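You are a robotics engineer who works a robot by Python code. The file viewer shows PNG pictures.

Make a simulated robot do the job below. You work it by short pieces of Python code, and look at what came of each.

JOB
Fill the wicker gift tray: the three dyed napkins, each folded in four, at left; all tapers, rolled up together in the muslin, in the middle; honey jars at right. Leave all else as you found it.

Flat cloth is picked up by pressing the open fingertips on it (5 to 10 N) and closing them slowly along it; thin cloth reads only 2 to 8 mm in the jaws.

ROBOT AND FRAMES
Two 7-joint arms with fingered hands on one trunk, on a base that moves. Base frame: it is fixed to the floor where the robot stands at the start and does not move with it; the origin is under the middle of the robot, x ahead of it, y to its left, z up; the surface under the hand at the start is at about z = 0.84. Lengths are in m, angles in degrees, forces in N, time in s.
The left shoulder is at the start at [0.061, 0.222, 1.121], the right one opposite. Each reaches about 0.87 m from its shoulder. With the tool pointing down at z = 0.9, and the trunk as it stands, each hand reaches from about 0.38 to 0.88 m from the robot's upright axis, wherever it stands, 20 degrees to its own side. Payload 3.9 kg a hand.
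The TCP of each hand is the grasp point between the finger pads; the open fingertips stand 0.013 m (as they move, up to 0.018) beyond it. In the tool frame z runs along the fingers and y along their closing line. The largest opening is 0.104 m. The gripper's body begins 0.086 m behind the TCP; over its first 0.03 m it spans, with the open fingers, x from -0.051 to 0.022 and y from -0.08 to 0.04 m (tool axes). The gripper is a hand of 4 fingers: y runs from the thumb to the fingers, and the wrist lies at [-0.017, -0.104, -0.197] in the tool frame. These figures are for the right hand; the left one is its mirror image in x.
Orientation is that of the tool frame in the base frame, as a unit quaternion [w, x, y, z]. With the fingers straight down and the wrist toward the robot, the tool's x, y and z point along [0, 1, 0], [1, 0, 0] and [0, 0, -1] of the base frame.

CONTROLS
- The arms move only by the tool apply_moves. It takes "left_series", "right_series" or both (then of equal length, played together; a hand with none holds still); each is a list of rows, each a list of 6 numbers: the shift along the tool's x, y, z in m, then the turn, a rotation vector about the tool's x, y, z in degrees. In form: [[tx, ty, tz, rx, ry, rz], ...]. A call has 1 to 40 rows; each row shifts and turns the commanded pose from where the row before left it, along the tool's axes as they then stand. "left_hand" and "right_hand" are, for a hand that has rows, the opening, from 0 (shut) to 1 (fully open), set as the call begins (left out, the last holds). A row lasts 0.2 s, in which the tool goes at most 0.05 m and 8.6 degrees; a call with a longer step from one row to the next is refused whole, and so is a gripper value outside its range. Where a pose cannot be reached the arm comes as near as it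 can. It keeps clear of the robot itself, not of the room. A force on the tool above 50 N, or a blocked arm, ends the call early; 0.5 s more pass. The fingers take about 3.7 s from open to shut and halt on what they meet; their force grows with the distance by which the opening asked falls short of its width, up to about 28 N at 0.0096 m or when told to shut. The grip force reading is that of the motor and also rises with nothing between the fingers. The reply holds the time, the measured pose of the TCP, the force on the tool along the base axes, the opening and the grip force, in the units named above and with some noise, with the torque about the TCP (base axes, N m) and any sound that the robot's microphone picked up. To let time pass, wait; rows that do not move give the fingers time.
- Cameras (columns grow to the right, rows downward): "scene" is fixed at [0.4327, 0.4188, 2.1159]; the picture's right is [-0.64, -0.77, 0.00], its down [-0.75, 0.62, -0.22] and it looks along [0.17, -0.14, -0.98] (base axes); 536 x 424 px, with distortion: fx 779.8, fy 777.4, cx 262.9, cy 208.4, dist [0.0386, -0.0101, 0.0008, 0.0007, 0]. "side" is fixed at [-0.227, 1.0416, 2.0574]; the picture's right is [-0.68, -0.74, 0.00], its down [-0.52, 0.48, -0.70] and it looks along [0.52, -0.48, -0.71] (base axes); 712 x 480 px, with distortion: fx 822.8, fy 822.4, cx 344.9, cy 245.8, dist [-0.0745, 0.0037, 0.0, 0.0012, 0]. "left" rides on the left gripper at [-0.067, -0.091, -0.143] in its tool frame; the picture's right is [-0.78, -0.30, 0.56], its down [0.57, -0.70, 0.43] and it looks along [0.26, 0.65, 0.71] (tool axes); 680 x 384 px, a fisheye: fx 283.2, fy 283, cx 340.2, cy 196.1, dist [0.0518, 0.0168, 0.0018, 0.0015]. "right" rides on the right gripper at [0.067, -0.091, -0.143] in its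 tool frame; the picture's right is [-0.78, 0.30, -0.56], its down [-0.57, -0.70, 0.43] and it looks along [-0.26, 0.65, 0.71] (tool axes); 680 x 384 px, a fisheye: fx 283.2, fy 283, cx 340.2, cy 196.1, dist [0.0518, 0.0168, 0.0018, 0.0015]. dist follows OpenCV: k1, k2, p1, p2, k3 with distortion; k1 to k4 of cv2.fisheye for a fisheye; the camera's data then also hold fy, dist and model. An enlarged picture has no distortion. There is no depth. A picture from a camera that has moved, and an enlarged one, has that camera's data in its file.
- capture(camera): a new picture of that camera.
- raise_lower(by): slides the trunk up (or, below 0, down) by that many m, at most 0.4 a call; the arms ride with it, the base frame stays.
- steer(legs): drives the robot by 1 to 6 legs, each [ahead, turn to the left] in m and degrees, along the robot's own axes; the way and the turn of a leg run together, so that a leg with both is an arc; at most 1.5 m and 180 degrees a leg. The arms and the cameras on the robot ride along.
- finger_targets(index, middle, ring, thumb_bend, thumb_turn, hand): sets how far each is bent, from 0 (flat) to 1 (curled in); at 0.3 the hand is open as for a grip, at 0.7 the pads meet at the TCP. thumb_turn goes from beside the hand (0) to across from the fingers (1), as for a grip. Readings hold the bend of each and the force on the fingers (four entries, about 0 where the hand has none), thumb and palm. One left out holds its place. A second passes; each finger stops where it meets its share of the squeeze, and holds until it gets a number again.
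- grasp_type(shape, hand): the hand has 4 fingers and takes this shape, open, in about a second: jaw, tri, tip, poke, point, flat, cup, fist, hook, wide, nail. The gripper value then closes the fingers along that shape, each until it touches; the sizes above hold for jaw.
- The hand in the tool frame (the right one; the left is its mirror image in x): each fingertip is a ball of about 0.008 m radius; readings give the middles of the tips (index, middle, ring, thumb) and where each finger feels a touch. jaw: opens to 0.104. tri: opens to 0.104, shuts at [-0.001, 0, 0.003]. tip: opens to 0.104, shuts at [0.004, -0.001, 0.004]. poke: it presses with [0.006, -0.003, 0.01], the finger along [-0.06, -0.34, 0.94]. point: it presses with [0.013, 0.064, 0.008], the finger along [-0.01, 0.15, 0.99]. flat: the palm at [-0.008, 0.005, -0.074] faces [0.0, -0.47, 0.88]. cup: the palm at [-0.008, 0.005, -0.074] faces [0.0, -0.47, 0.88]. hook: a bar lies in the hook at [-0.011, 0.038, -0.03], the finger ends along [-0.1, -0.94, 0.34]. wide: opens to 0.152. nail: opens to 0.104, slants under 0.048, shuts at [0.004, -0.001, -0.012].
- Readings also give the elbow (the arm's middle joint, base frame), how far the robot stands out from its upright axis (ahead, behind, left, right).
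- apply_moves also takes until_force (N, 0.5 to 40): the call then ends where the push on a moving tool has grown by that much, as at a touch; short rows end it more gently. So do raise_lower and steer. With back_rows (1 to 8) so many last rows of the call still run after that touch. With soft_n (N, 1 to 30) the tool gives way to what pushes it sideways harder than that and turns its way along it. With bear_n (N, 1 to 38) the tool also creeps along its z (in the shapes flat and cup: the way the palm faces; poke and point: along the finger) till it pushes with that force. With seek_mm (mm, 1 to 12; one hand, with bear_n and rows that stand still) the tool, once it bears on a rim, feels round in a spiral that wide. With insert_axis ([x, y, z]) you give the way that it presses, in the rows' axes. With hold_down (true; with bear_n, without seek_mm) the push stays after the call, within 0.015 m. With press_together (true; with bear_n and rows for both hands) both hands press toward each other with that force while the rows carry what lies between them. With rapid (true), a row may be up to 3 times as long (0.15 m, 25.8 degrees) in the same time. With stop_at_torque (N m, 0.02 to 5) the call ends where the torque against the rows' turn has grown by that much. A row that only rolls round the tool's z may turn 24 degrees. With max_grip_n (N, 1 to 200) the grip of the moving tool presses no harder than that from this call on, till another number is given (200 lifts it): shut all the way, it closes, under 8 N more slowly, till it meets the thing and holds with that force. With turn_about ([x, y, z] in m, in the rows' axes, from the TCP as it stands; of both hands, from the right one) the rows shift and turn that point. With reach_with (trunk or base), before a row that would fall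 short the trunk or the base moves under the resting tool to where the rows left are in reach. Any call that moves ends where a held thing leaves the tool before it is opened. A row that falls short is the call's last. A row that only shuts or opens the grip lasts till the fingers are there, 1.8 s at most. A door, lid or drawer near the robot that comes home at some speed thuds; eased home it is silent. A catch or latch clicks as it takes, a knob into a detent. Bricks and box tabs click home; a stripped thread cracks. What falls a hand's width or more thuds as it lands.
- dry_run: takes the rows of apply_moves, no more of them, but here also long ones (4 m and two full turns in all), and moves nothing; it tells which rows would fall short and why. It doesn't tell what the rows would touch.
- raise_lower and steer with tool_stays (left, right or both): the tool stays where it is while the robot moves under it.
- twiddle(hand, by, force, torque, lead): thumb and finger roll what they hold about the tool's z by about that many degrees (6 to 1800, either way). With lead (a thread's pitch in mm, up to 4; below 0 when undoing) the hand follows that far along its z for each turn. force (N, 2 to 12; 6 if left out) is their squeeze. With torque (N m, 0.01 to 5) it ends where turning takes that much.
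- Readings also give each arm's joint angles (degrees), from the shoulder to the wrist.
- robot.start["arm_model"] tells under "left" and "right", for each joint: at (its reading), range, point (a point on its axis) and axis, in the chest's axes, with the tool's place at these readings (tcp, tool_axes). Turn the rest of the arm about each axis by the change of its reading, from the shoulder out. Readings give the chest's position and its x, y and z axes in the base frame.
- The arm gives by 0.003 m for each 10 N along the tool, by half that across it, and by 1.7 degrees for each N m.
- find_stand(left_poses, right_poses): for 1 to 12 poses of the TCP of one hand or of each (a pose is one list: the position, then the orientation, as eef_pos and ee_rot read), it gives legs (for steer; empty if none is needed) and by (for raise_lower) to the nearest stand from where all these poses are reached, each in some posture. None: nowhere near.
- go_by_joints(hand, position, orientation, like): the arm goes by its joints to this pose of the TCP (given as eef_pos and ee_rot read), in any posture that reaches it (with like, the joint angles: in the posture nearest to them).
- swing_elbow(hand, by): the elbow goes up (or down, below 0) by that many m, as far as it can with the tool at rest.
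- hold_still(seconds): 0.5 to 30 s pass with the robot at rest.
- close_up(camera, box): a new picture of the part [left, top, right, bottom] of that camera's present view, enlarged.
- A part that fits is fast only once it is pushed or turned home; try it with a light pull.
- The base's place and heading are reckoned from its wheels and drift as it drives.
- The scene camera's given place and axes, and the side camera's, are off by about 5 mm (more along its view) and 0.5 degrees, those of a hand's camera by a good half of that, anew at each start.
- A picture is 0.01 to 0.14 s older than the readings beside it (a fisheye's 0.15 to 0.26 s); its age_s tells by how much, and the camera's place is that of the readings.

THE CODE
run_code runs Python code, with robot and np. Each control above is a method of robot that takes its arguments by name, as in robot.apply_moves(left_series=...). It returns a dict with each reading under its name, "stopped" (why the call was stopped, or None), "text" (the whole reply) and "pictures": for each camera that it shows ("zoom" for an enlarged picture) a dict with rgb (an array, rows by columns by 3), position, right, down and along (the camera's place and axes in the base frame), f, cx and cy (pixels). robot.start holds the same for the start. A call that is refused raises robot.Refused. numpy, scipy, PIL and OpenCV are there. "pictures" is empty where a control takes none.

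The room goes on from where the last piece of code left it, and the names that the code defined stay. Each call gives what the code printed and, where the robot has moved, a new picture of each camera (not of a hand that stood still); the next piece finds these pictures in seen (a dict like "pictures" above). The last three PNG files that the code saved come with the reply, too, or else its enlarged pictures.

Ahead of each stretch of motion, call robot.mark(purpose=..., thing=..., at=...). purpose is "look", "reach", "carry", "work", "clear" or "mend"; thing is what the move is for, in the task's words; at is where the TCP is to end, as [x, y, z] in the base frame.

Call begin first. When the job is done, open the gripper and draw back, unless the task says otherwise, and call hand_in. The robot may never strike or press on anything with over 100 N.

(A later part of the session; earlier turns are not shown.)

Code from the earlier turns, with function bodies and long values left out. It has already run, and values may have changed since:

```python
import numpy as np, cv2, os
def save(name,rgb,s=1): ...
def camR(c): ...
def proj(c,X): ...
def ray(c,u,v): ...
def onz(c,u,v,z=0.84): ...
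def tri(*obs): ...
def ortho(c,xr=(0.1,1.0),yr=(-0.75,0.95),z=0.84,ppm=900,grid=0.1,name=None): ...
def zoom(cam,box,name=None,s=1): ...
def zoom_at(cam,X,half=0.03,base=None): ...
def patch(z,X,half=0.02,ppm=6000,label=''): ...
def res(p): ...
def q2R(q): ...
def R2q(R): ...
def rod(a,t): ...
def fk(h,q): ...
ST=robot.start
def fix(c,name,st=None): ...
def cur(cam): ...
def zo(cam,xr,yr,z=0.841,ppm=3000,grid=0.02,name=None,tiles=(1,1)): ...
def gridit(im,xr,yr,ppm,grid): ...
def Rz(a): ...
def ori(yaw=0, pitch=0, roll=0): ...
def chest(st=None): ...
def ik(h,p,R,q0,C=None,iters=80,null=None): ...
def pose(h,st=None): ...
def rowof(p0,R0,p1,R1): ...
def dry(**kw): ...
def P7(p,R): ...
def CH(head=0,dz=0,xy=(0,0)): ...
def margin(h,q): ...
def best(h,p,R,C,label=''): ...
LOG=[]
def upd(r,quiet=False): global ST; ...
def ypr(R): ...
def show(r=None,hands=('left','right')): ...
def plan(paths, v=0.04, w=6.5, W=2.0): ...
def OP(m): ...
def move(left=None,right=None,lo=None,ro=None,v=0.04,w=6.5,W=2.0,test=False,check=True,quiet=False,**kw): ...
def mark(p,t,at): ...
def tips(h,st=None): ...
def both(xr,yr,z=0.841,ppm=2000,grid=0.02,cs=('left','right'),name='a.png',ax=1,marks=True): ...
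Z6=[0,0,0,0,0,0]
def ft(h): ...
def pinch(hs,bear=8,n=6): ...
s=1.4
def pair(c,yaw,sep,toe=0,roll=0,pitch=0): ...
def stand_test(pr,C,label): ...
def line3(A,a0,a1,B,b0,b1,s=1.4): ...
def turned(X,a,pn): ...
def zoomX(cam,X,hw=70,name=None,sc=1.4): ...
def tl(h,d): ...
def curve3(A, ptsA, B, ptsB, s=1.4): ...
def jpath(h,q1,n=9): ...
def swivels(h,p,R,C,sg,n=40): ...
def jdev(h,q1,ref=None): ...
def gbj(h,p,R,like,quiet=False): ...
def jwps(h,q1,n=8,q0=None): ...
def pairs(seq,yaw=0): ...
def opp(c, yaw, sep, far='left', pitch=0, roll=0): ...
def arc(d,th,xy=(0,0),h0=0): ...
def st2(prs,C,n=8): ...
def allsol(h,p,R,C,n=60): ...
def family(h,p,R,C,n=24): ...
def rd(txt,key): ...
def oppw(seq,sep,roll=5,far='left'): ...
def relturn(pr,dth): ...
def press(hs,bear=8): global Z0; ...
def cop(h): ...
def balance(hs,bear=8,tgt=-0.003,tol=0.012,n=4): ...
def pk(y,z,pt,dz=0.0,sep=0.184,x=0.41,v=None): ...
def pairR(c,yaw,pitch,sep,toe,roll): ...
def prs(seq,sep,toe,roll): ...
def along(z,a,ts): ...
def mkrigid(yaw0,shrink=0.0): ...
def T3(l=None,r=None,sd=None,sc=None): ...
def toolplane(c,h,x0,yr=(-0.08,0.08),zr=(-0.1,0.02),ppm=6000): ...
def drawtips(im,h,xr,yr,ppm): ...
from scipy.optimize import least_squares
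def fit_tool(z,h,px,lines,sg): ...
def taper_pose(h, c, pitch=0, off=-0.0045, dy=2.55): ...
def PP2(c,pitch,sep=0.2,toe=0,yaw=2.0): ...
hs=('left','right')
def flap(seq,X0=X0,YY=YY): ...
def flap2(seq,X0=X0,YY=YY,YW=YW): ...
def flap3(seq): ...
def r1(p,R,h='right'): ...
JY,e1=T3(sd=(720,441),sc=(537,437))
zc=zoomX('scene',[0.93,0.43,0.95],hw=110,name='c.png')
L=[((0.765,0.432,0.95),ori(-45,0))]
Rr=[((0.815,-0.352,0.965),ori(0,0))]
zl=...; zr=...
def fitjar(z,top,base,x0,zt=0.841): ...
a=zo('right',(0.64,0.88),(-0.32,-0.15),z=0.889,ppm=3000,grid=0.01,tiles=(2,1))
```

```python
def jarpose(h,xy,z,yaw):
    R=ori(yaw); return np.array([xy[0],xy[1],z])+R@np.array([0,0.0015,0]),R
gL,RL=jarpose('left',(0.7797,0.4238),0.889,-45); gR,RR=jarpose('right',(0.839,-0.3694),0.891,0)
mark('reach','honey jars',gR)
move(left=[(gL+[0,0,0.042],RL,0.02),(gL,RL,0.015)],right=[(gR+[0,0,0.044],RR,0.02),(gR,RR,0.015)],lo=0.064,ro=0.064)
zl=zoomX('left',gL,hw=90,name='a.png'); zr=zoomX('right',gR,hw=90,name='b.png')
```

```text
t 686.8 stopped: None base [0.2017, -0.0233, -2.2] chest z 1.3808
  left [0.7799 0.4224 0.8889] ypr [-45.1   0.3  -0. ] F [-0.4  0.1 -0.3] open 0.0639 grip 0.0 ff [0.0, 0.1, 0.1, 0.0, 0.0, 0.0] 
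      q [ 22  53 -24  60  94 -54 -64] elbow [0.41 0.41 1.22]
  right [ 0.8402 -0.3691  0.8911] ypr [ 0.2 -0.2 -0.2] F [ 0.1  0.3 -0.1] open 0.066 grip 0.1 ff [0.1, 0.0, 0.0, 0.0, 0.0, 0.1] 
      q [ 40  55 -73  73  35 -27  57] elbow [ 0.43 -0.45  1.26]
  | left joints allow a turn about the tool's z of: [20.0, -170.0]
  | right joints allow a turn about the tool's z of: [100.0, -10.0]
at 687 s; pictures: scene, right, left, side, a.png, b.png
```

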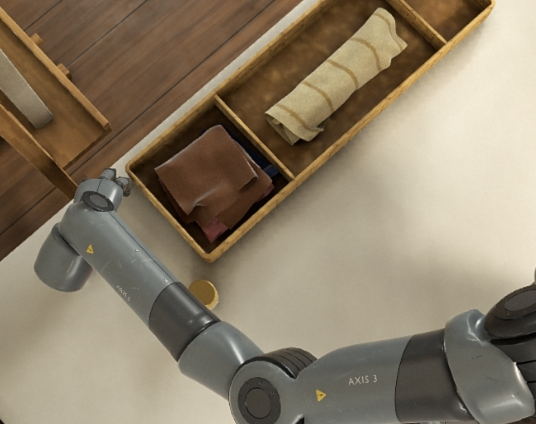

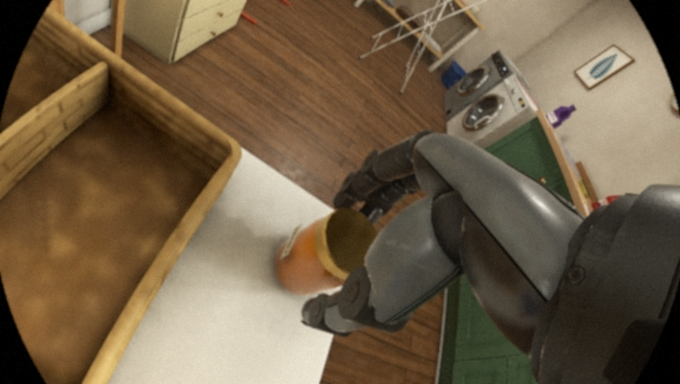

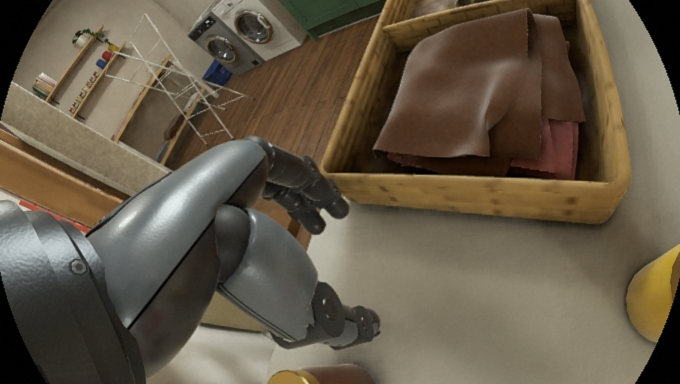

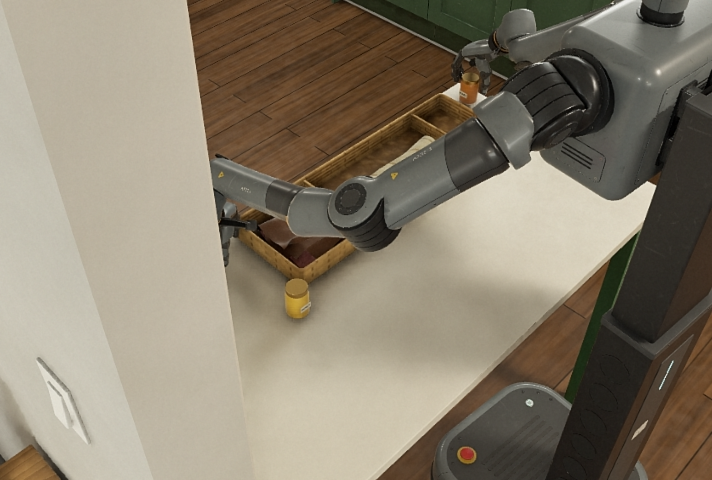

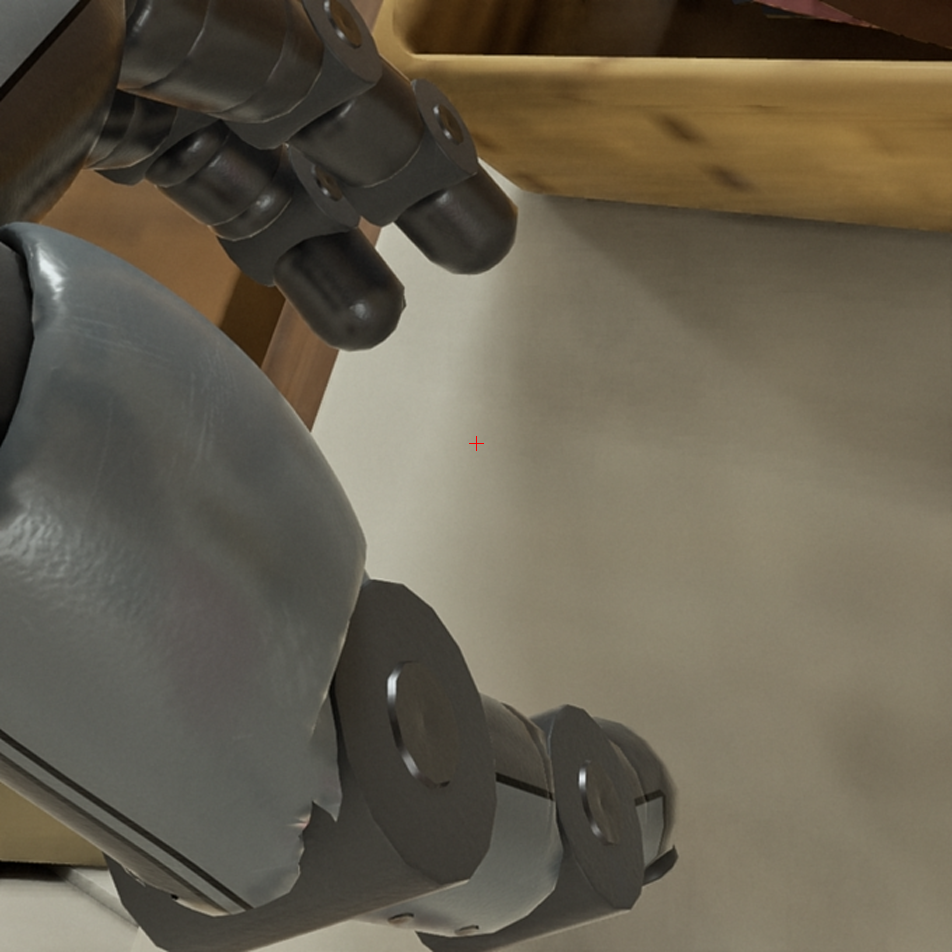

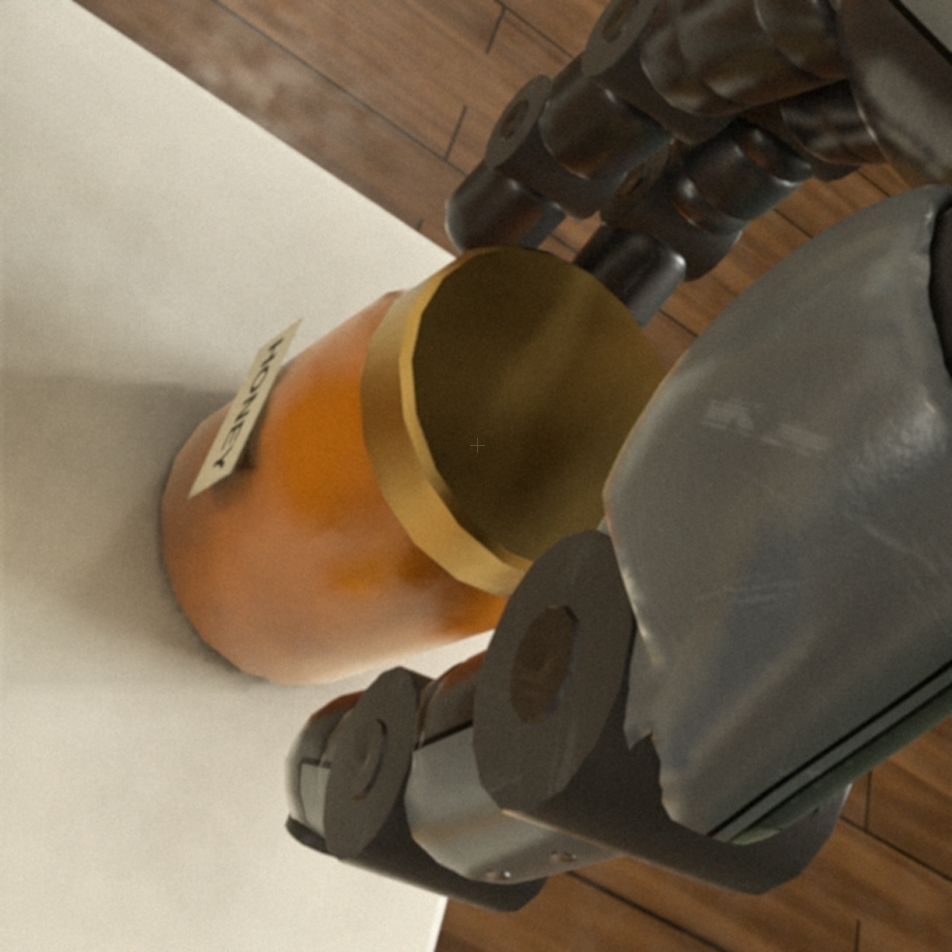

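```python
print(LOG[-1] if len(str(LOG[-1]))<3000 else str(LOG[-1])[:3000])
z=zoom('left',[200,290,440,384],'a.png',1.4)
c=cur('left'); print(np.round(onz(c,290,380,0.907),3),np.round(onz(c,368,380,0.842),3))
zoomX('scene',[0.76,0.5,0.88],hw=90,name='b.png')
zoomX('side',[0.76,0.45,0.88],hw=50,name='c.png')
```

```text
time: 686.8
left_eef_pos: [0.7799, 0.4224, 0.8889]
left_ee_rot: [-0.002, 0.924, 0.382, -0.001]
left_contact_force: [-0.4, 0.1, -0.3]
left_torque: [-0.04, -0.09, -0.02]
left_opening: 0.0639
left_finger_force: 0.0
left_shape: tri
left_bend: [0.45, 0.45, 0.95, 0.46, 0.99]
left_finger forces: [0.0, 0.1, 0.1, 0.0, 0.0, 0.0]
left_fingertips: [[-0.01, 0.0403, 0.0045], [0.011, 0.0407, 0.0047], [0.0295, -0.0075, -0.0538], [0.0, -0.0405, 0.0028]]
left_joint angles: [21.5, 53.0, -23.8, 59.6, 94.2, -53.6, -64.2]
left_elbow: [0.4081, 0.4111, 1.2238]
right_eef_pos: [0.8402, -0.3691, 0.8911]
right_ee_rot: [0.002, 0.706, 0.708, 0.0]
right_contact_force: [0.1, 0.3, -0.1]
right_torque: [-0.01, 0.01, -0.02]
right_opening: 0.066
right_finger_force: 0.1
right_shape: tri
right_bend: [0.45, 0.46, 0.95, 0.44, 0.99]
right_finger forces: [0.1, 0.0, 0.0, 0.0, 0.0, 0.1]
right_fingertips: [[0.0095, 0.0406, 0.0038], [-0.0108, 0.0402, 0.0045], [-0.0294, -0.0069, -0.0541], [-0.0003, -0.041, 0.0035]]
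right_joint angles: [40.1, 54.7, -72.8, 73.2, 34.7, -26.7, 56.6]
right_elbow: [0.434, -0.4521, 1.256]
left joints allow a turn about the tool's z of: [20.0, -170.0]
right joints allow a turn about the tool's z of: [100.0, -10.0]
trunk travel left (down, up): [-0.834, 0.106]
robot x, y, heading: [0.2017, -0.0233, -2.2]
stands out: [0.72, 0.24, 0.61, 0.48]
chest position: [0.2015, -0.0207, 1.3808]
chest axes: [[0.9993, -0.0367, -0.0003], [0.0367, 0.9993, -0.0001], [0.0003, 0.0, 1.0]]
[0.77  0.501 0.907] [0.756 0.5   0.842]
at 687 s; pictures: a.png, b.png, c.png
```

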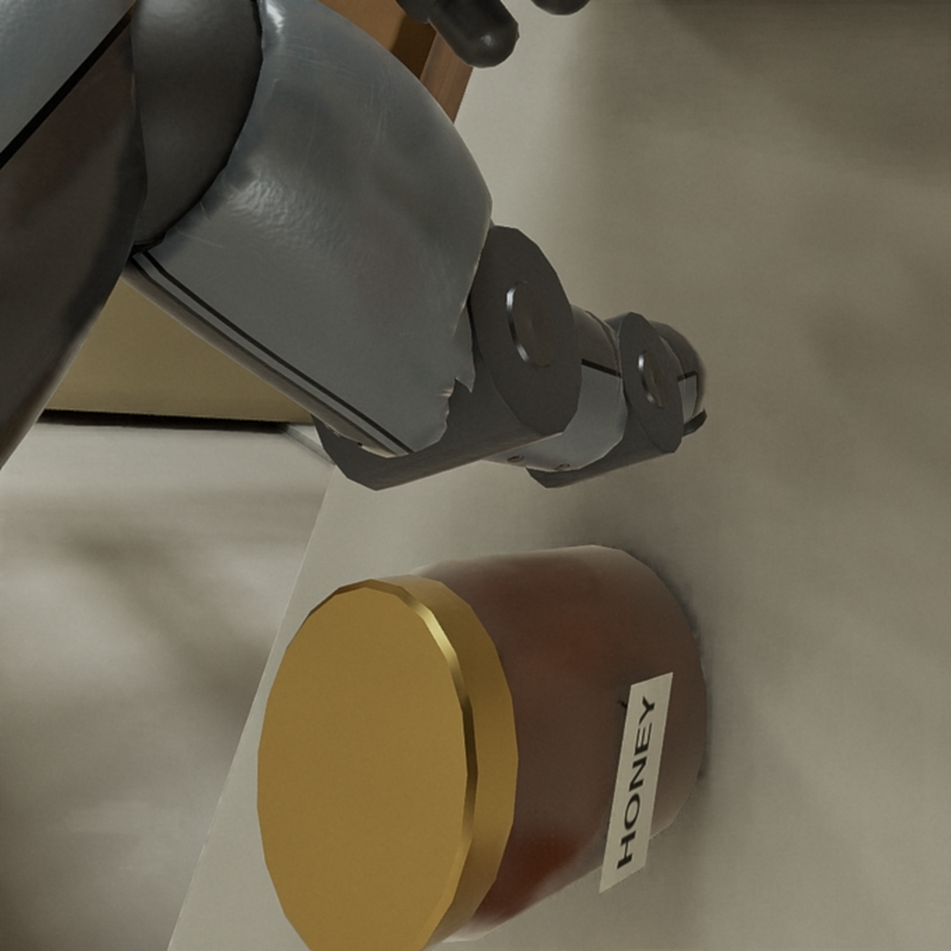

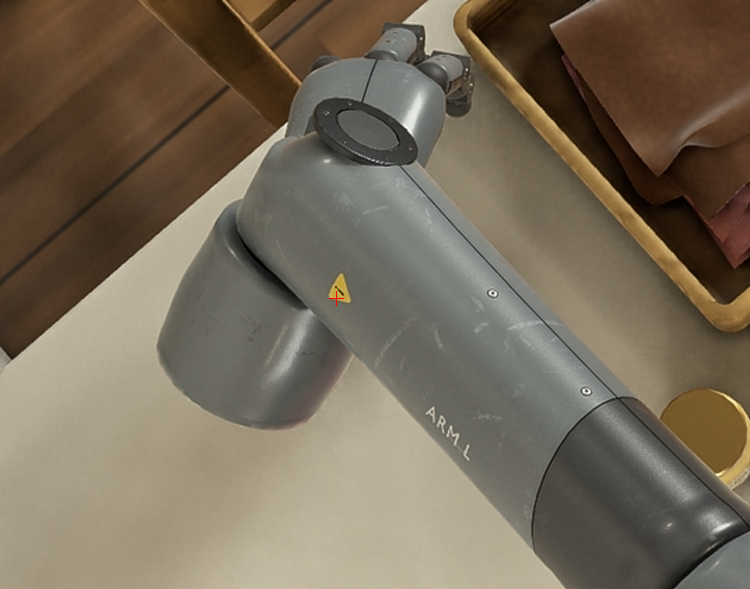

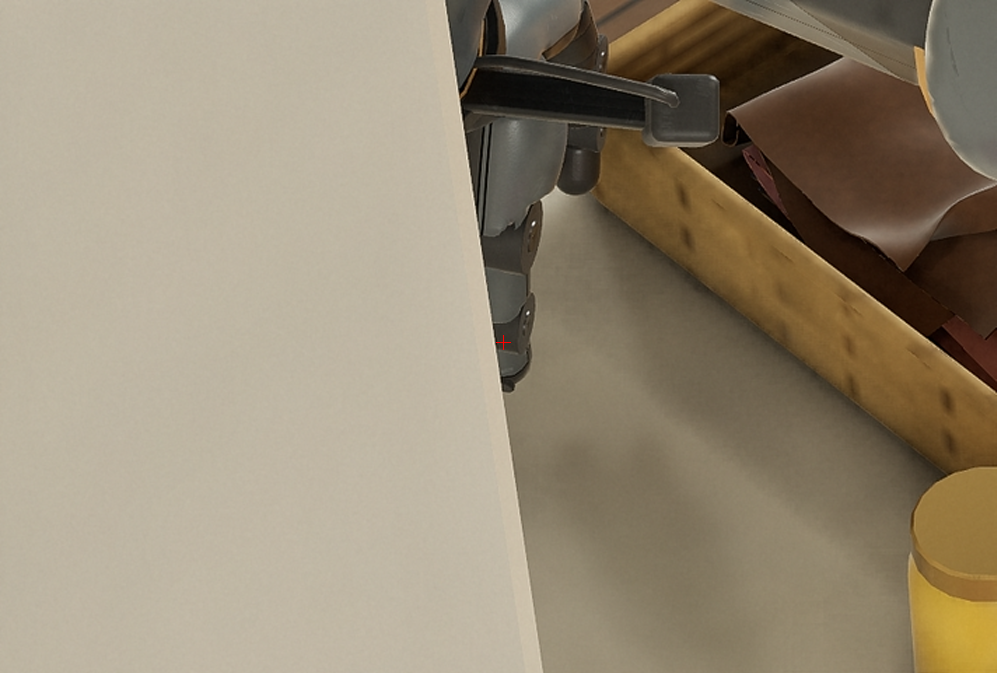

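```python
zl=fix(zoom('left',[200,290,440,384]),'left')
fb=fitjar(zl,[(258,780),(280,650),(372,580),(430,610),(468,690),(477,770),(462,870),(432,935),(275,900)],[(605,545),(665,580),(700,650),(706,730),(690,800),(655,835)],(0.775,0.505),0.840); print(fb)
JB2=fb[0][:2]
upd(robot.apply_moves(right_series=[Z6]*4,right_hand=0,max_grip_n=12),True); show(None,('right',))
pL,RL=pose('left'); pR,RR=pose('right'); pO0=pR.copy()
if 0.035<ST['right_opening']<0.05:
    gL,RL=jarpose('left',JB2,0.889,-45)
    L=[(pL+[0,0,0.02],RL,0.015),(pL+[0,0.005,0.05],RL,0.02),(gL+[-0.008,0.005,0.055],RL,0.03)]
    Rr=[(pR+[0,0,0.015],RR,0.01),(pR+[-0.002,0.005,0.06],ori(8),0.025),(np.array([0.828,-0.31,0.962]),ori(30),0.03)]
    if move(left=L,right=Rr,test=True):
        mark('mend','brown honey jar',gL+[0,0,0.055])
        move(left=L,right=Rr,lo=0.07)
        zl=zoomX('left',[JB2[0],JB2[1],0.88],hw=70,name='a.png')
```

```text
(array([0.7655, 0.5154, 0.0666, 0.0209, 0.0222]), np.float64(0.59))
t 689.2 stopped: None base [0.2016, -0.0233, -2.2] chest z 1.3808
  right [ 0.8403 -0.3693  0.8911] ypr [ 0.  -0.2 -0.2] F [-0.1  0.3  0. ] open 0.0378 grip 8.6 ff [3.8, 4.0, 0.0, 0.1, 7.7, 0.0] 
      q [ 40  55 -73  73  35 -27  56] elbow [ 0.44 -0.45  1.26]
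  | right joints allow a turn about the tool's z of: [100.0, -10.0]
9 rows; every row is in reach
t 691.6 stopped: None base [0.2016, -0.0233, -2.2] chest z 1.3803
  left [0.7591 0.5196 0.9442] ypr [-45.1  -0.1   0.2] F [-0.2  0.1 -0.4] open 0.0702 grip 0.1 ff [0.0, 0.0, 0.0, 0.1, 0.1, 0.0] 
      q [ 24  59 -18  49 101 -65 -76] elbow [0.41 0.43 1.26]
  right [ 0.8289 -0.3107  0.9617] ypr [29.9 -0.2 -0.1] F [ 0.   0.1 -1.7] open 0.0366 grip 12.0 ff [5.5, 5.5, 0.1, 0.1, 10.8, 0.1] 
      q [ 57  65 -86  88  73 -21  12] elbow [ 0.46 -0.47  1.33]
  | left joints allow a turn about the tool's z of: [10.0, -40.0]
  | right joints allow a turn about the tool's z of: [0.0, 0.0]
at 692 s; pictures: scene, right, left, side, a.png
```

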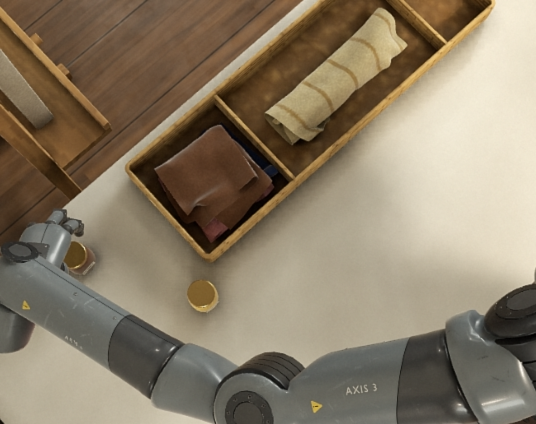

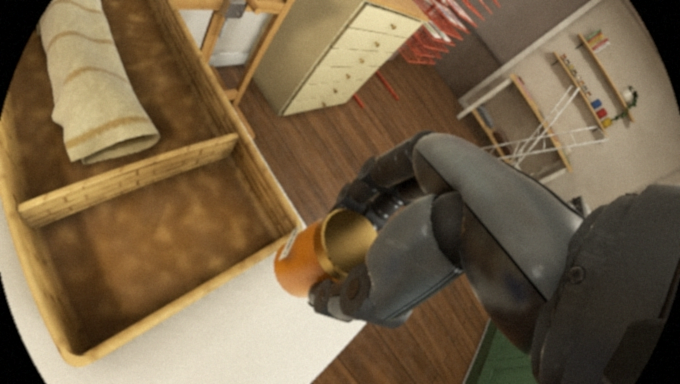

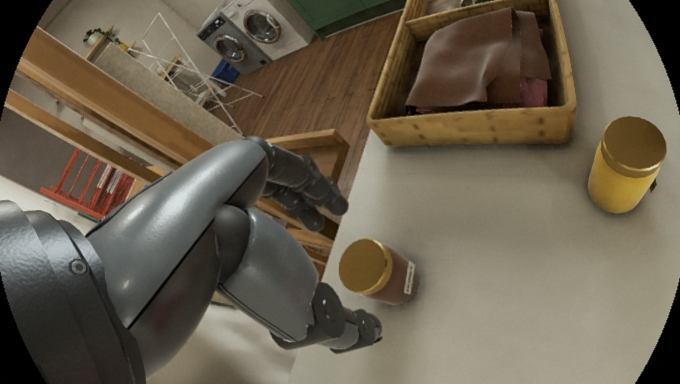

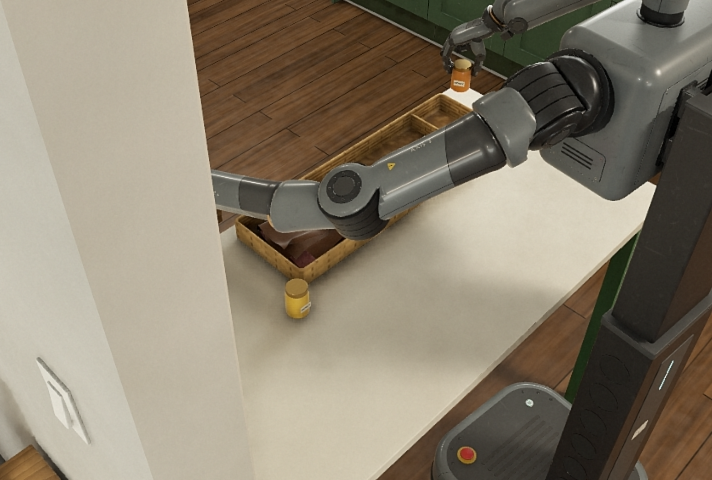

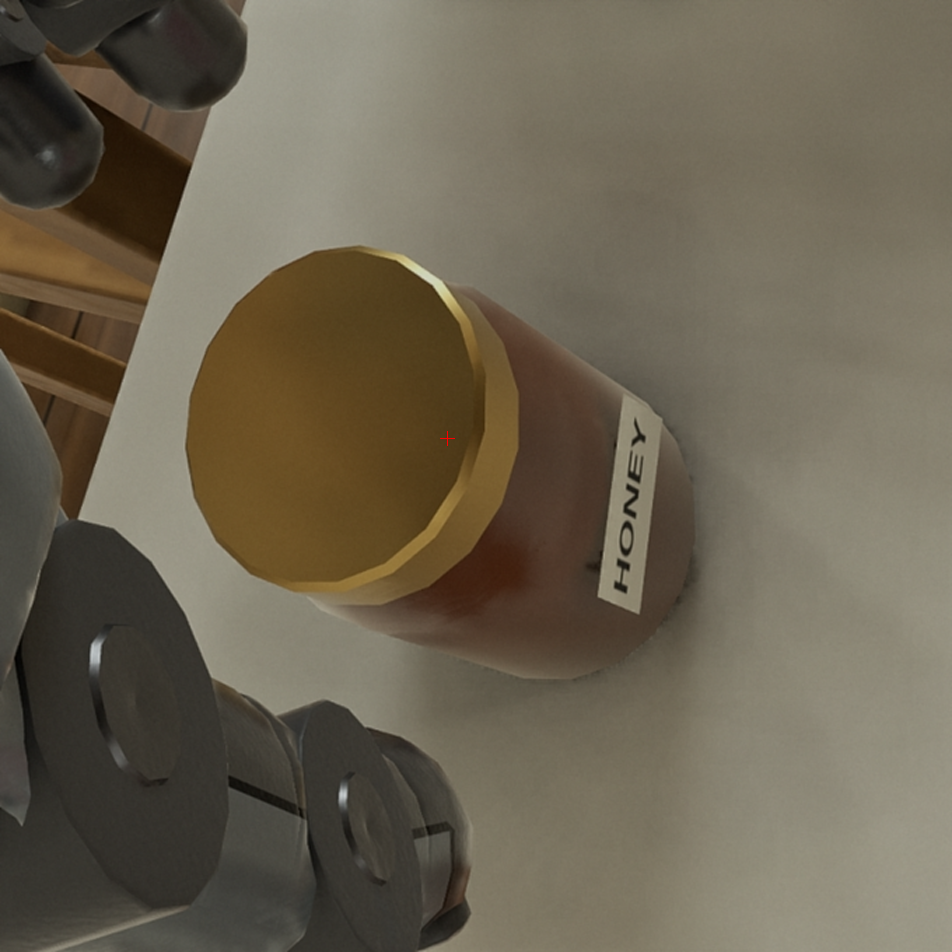

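```python
show(None,hs)
print(JB2,JY)
sc=robot.capture(camera='scene'); sd=robot.capture(camera='side')
from PIL import Image
Image.fromarray(sc['pictures']['scene']['rgb']).resize((1072,848)).save('sc.png')
Image.fromarray(sd['pictures']['side']['rgb']).resize((1424,960)).save('sd.png')
```

```text
t 691.6 stopped: None base [0.2016, -0.0233, -2.2] chest z 1.3803
  left [0.7591 0.5196 0.9442] ypr [-45.1  -0.1   0.2] F [-0.2  0.1 -0.4] open 0.0702 grip 0.1 ff [0.0, 0.0, 0.0, 0.1, 0.1, 0.0] 
      q [ 24  59 -18  49 101 -65 -76] elbow [0.41 0.43 1.26]
  right [ 0.8289 -0.3107  0.9617] ypr [29.9 -0.2 -0.1] F [ 0.   0.1 -1.7] open 0.0366 grip 12.0 ff [5.5, 5.5, 0.1, 0.1, 10.8, 0.1] 
      q [ 57  65 -86  88  73 -21  12] elbow [ 0.46 -0.47  1.33]
  | left joints allow a turn about the tool's z of: [10.0, -40.0]
  | right joints allow a turn about the tool's z of: [0.0, 0.0]
[0.7655 0.5154] [0.5901 0.4051 0.9074]
at 692 s; pictures: sc.png, sd.png
```

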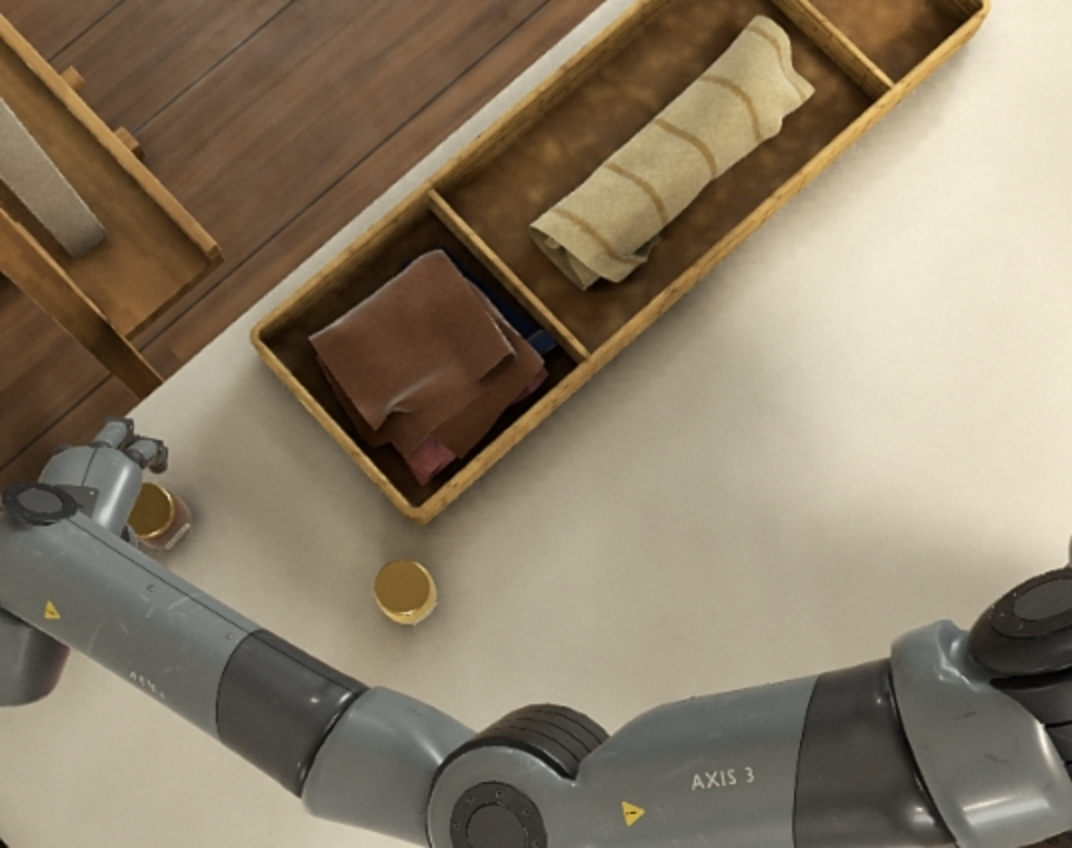

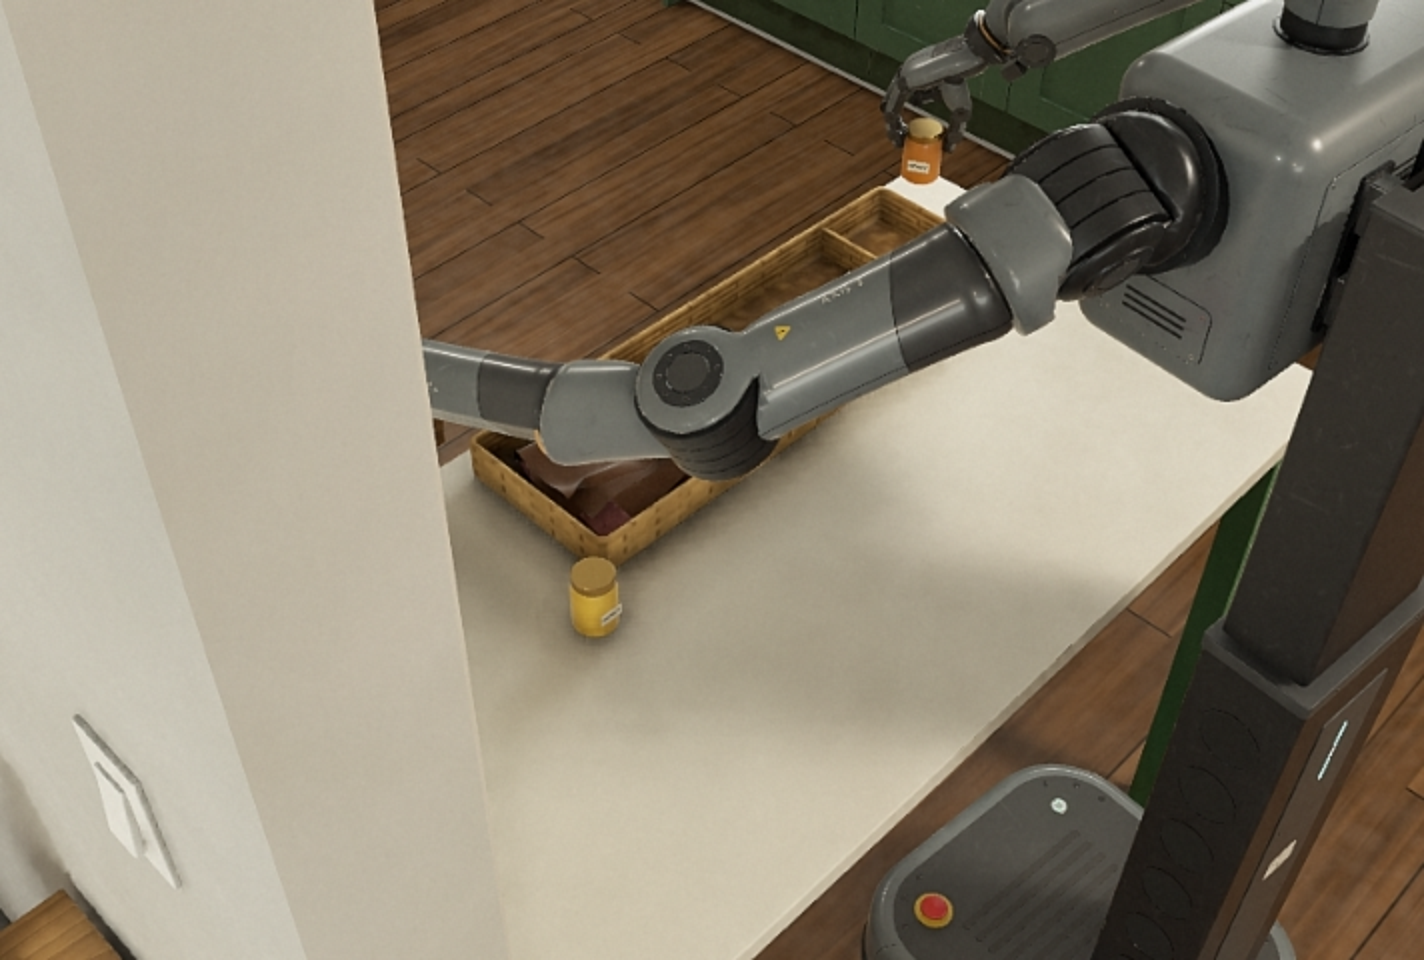

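```python
zl=zoomX('left',np.array([JB2[0],JB2[1],0.907]),70,'zl.png')
zr=zoomX('right',np.array([0.79,-0.25,0.87]),150,'zr.png')
gL,RL=jarpose('left',JB2,0.889,-45)
print(gL)
for yaw in (90,80,70,60,45,-70):
    pS,RS=jarpose('right',(0.818,-0.2295),0.896,yaw)
    print(yaw,end=' ')
    move(right=[(pS+[0,0,0.066],RS),(pS,RS)],test=True)
```

```text
[0.7666 0.5143 0.889 ]
90 13 rows; every row is in reach
80 12 rows; every row is in reach
70 10 rows; every row is in reach
60 9 rows; every row is in reach
45 6 rows; every row is in reach
-70 20 rows; every row is in reach
at 692 s; pictures: scene, side, zl.png, zr.png
```

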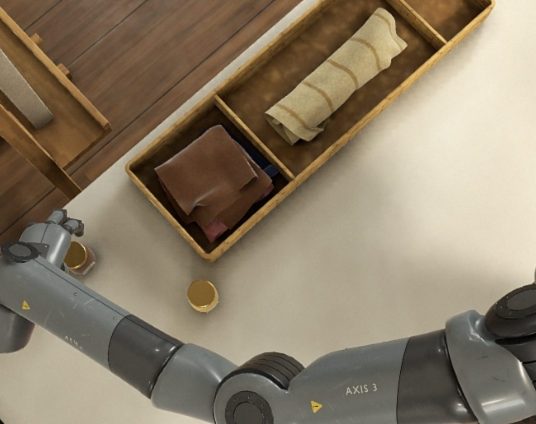

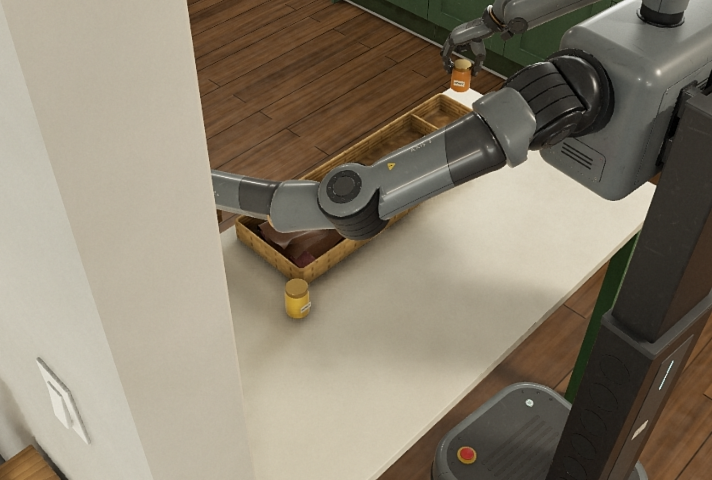

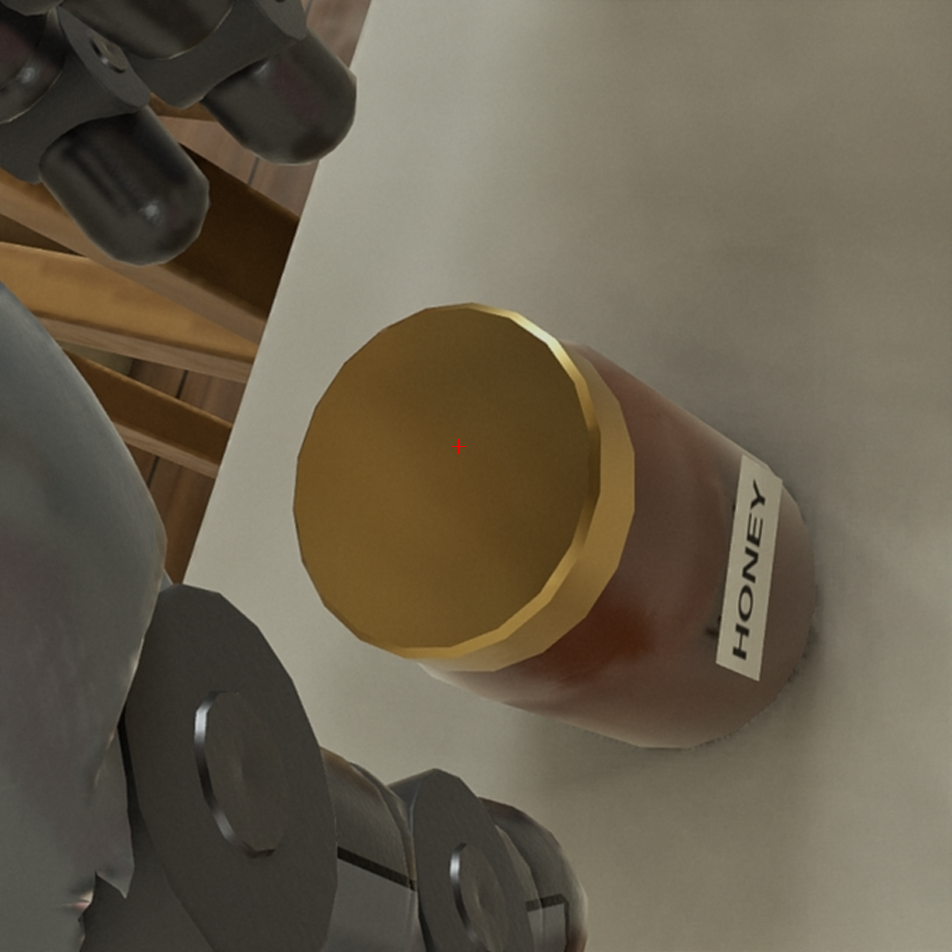

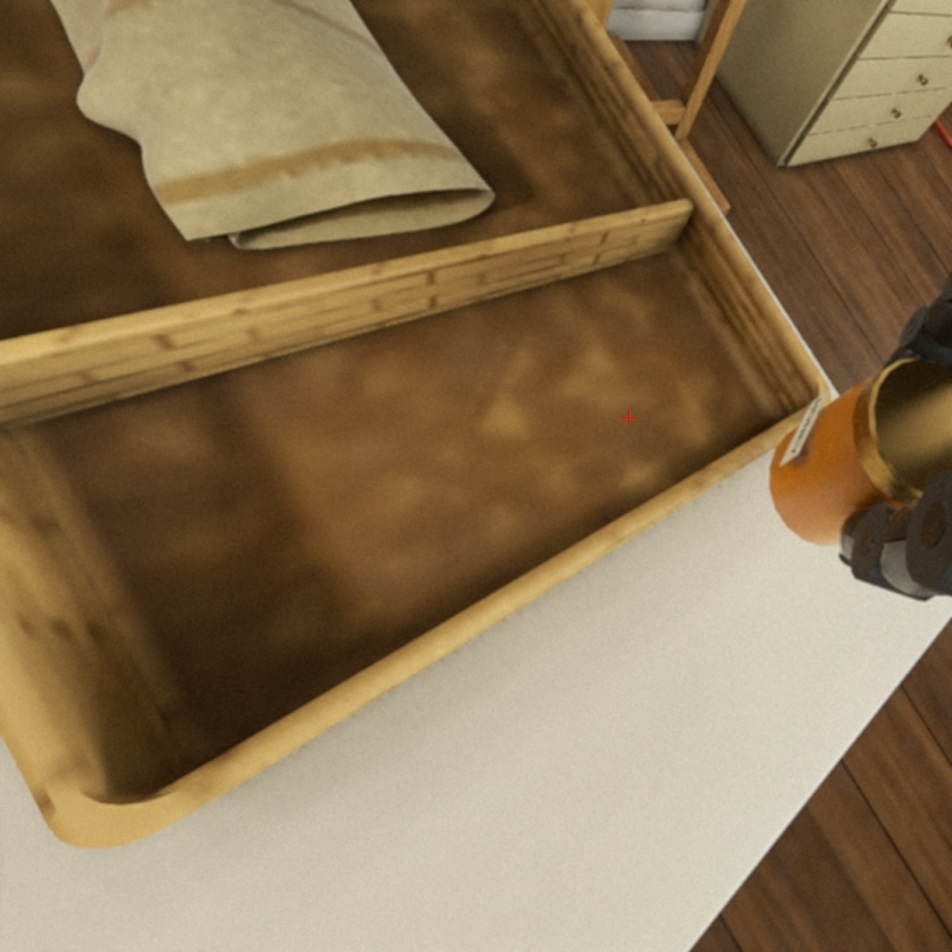

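```python
top=[(470,303),(515,312),(557,340),(587,385),(603,435),(601,490),(587,540),(555,590),(512,635),(460,655),(410,658),(360,643),(320,605),(298,555),(294,500),(302,445),(322,395),(362,346),(415,313)]
base=[(800,505),(816,560),(815,620),(795,670),(752,718),(690,747)]
print(s)
print(fitjar(zl,top,base,JB2))
print(tips('left'))
print(tips('right'))
```

```text
1.4
(array([0.7665, 0.5191, 0.0665, 0.0212, 0.0225]), np.float64(0.6))
[[0.7811 0.4827 0.94  ]
 [0.7971 0.4967 0.9396]
 [0.7745 0.5457 0.9981]
 [0.728  0.5508 0.9411]]
[[ 0.8484 -0.2892  0.958 ]
 [ 0.8537 -0.3086  0.958 ]
 [ 0.8397 -0.3397  1.0258]
 [ 0.8036 -0.3246  0.9584]]
at 692 s; pictures: none, as the robot has not moved
```

```python
JB2=np.array([0.7665,0.5188])
gL,RL=jarpose('left',JB2,0.889,-45)
pS,RS=jarpose('right',(0.818,-0.2295),0.896,75)
mark('reach','brown honey jar (orange jar carried over the right compartment)',gL)
r=move(left=[(gL+[0,0,0.040],RL,0.015),(gL,RL,0.012)],right=[(pS+[0,0,0.055],RS,0.025)],lo=0.066)
zl=zoomX('left',np.array([JB2[0],JB2[1],0.89]),70,'zl.png')
zr=zoomX('right',np.array([0.818,-0.2295,0.88]),130,'zr.png')
zs=zoomX('side',np.array([0.818,-0.2295,0.9]),50,'zs.png')
```

```text
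Traceback (most recent call last):
  File "code263", line 5, in <module>
    r=move(left=[(gL+[0,0,0.040],RL,0.015),(gL,RL,0.012)],right=[(pS+[0,0,0.055],RS,0.025)],lo=0.066)
  File "code11", line 47, in move
    rows,PP=plan(paths,v,w,W); N=len(next(iter(rows.values())))
            ~~~~^^^^^^^^^^^^^
  File "code11", line 30, in plan
    ps,Rs=K[h]; vv=paths[h][i][2] if len(paths[h][i])>2 else v
                                         ~~~~~~~~^^^
IndexError: list index out of range
at 692 s; pictures: none, as the robot has not moved
```

```python
pR0,RR0=pose('right')
mid=(pR0+pS+[0,0,0.055])/2; mid[2]=0.962
r=move(left=[(gL+[0,0,0.040],RL,0.015),(gL,RL,0.012)],right=[(mid,ori(52),0.025),(pS+[0,0,0.055],RS,0.025)],lo=0.066)
zl=zoomX('left',np.array([JB2[0],JB2[1],0.89]),70,'zl.png')
zr=zoomX('right',np.array([0.818,-0.2295,0.88]),130,'zr.png')
zs=zoomX('side',np.array([0.818,-0.2295,0.9]),50,'zs.png')
```

```text
9 rows; left hand would fall short: row 7, 8 (row 7: the arm is stretched; short by 0.007 m and 0.0 degrees; the last pose is in reach with the trunk moved by -0.05 m; with reach_with the robot looks for a place from which the rows are in reach)
Traceback (most recent call last):
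  File "code264", line 3, in <module>
    r=move(left=[(gL+[0,0,0.040],RL,0.015),(gL,RL,0.012)],right=[(mid,ori(52),0.025),(pS+[0,0,0.055],RS,0.025)],lo=0.066)
  File "code11", line 57, in move
    if bad: raise RuntimeError('would fall short')
            ^^^^^^^^^^^^^^^^^^^^^^^^^^^^^^^^^^^^^^
RuntimeError: would fall short
at 692 s; pictures: scene, side
```

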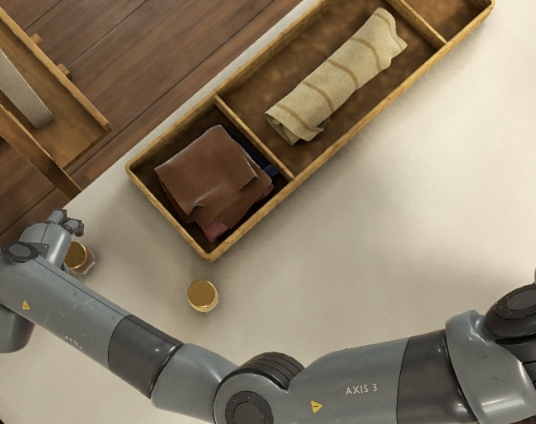

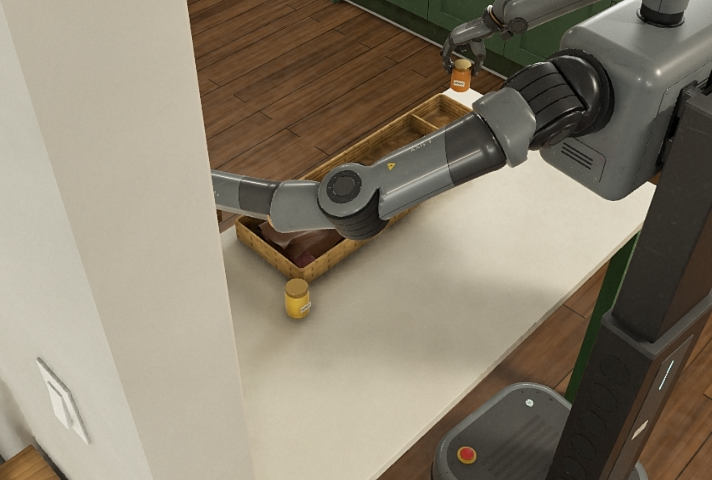

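```python
for yaw in (-35,-30,-20,-10):
    g,R=jarpose('left',JB2,0.889,yaw)
    print(yaw,end=' ')
    move(left=[(g+[0,0,0.040],R,0.015),(g,R,0.012)],test=True)
```

```text
-35 7 rows; every row is in reach
-30 8 rows; every row is in reach
-20 10 rows; every row is in reach
-10 11 rows; every row is in reach
at 692 s; pictures: scene, side
```

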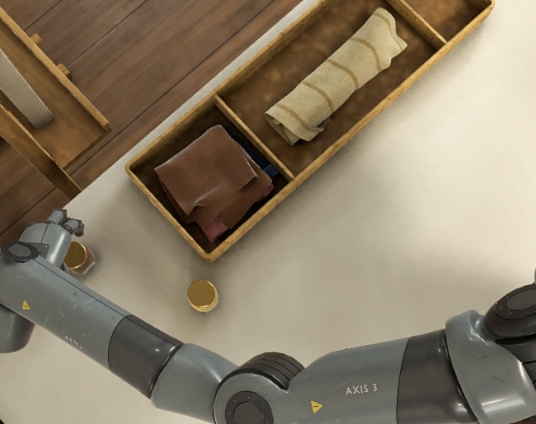

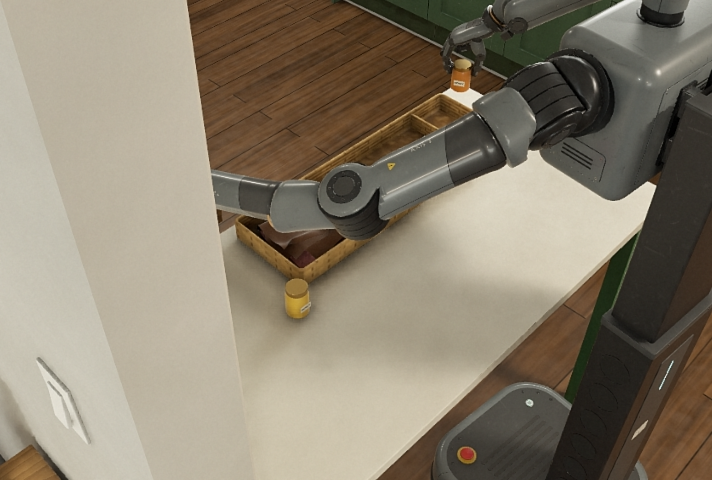

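```python
gL,RL=jarpose('left',JB2,0.889,-29)
mark('reach','brown honey jar (orange jar carried over the right compartment)',gL)
r=move(left=[(gL+[0,0,0.040],RL,0.015),(gL,RL,0.012)],right=[(mid,ori(52),0.025),(pS+[0,0,0.055],RS,0.025)],lo=0.066)
zl=zoomX('left',np.array([JB2[0],JB2[1],0.89]),80,'zl.png')
zr=zoomX('right',np.array([0.818,-0.2295,0.88]),130,'zr.png')
zs=zoomX('side',np.array([0.818,-0.2295,0.9]),50,'zs.png')
```

```text
t 693.6 stopped: None base [0.2016, -0.0233, -2.2] chest z 1.3803
  left [0.7672 0.5183 0.8885] ypr [-28.8   0.2  -0.1] F [-0.7  0.1 -0.5] open 0.0666 grip 0.1 ff [0.1, 0.0, 0.1, 0.0, 0.0, 0.0] 
      q [ 22  54 -19  47  96 -51 -63] elbow [0.41 0.42 1.23]
  right [ 0.8183 -0.2281  0.9511] ypr [74.9 -0.1  0.1] F [-0.2  0.  -1.7] open 0.0366 grip 12.1 ff [5.6, 5.5, 0.1, 0.0, 10.7, 0.0] 
      q [ 56  48 -69  69 112 -50 -64] elbow [ 0.5  -0.41  1.29]
  | left joints allow a turn about the tool's z of: [10.0, -20.0]
  | right joints allow a turn about the tool's z of: [20.0, -30.0]
at 694 s; pictures: scene, right, left, side, zl.png, zr.png, zs.png
```

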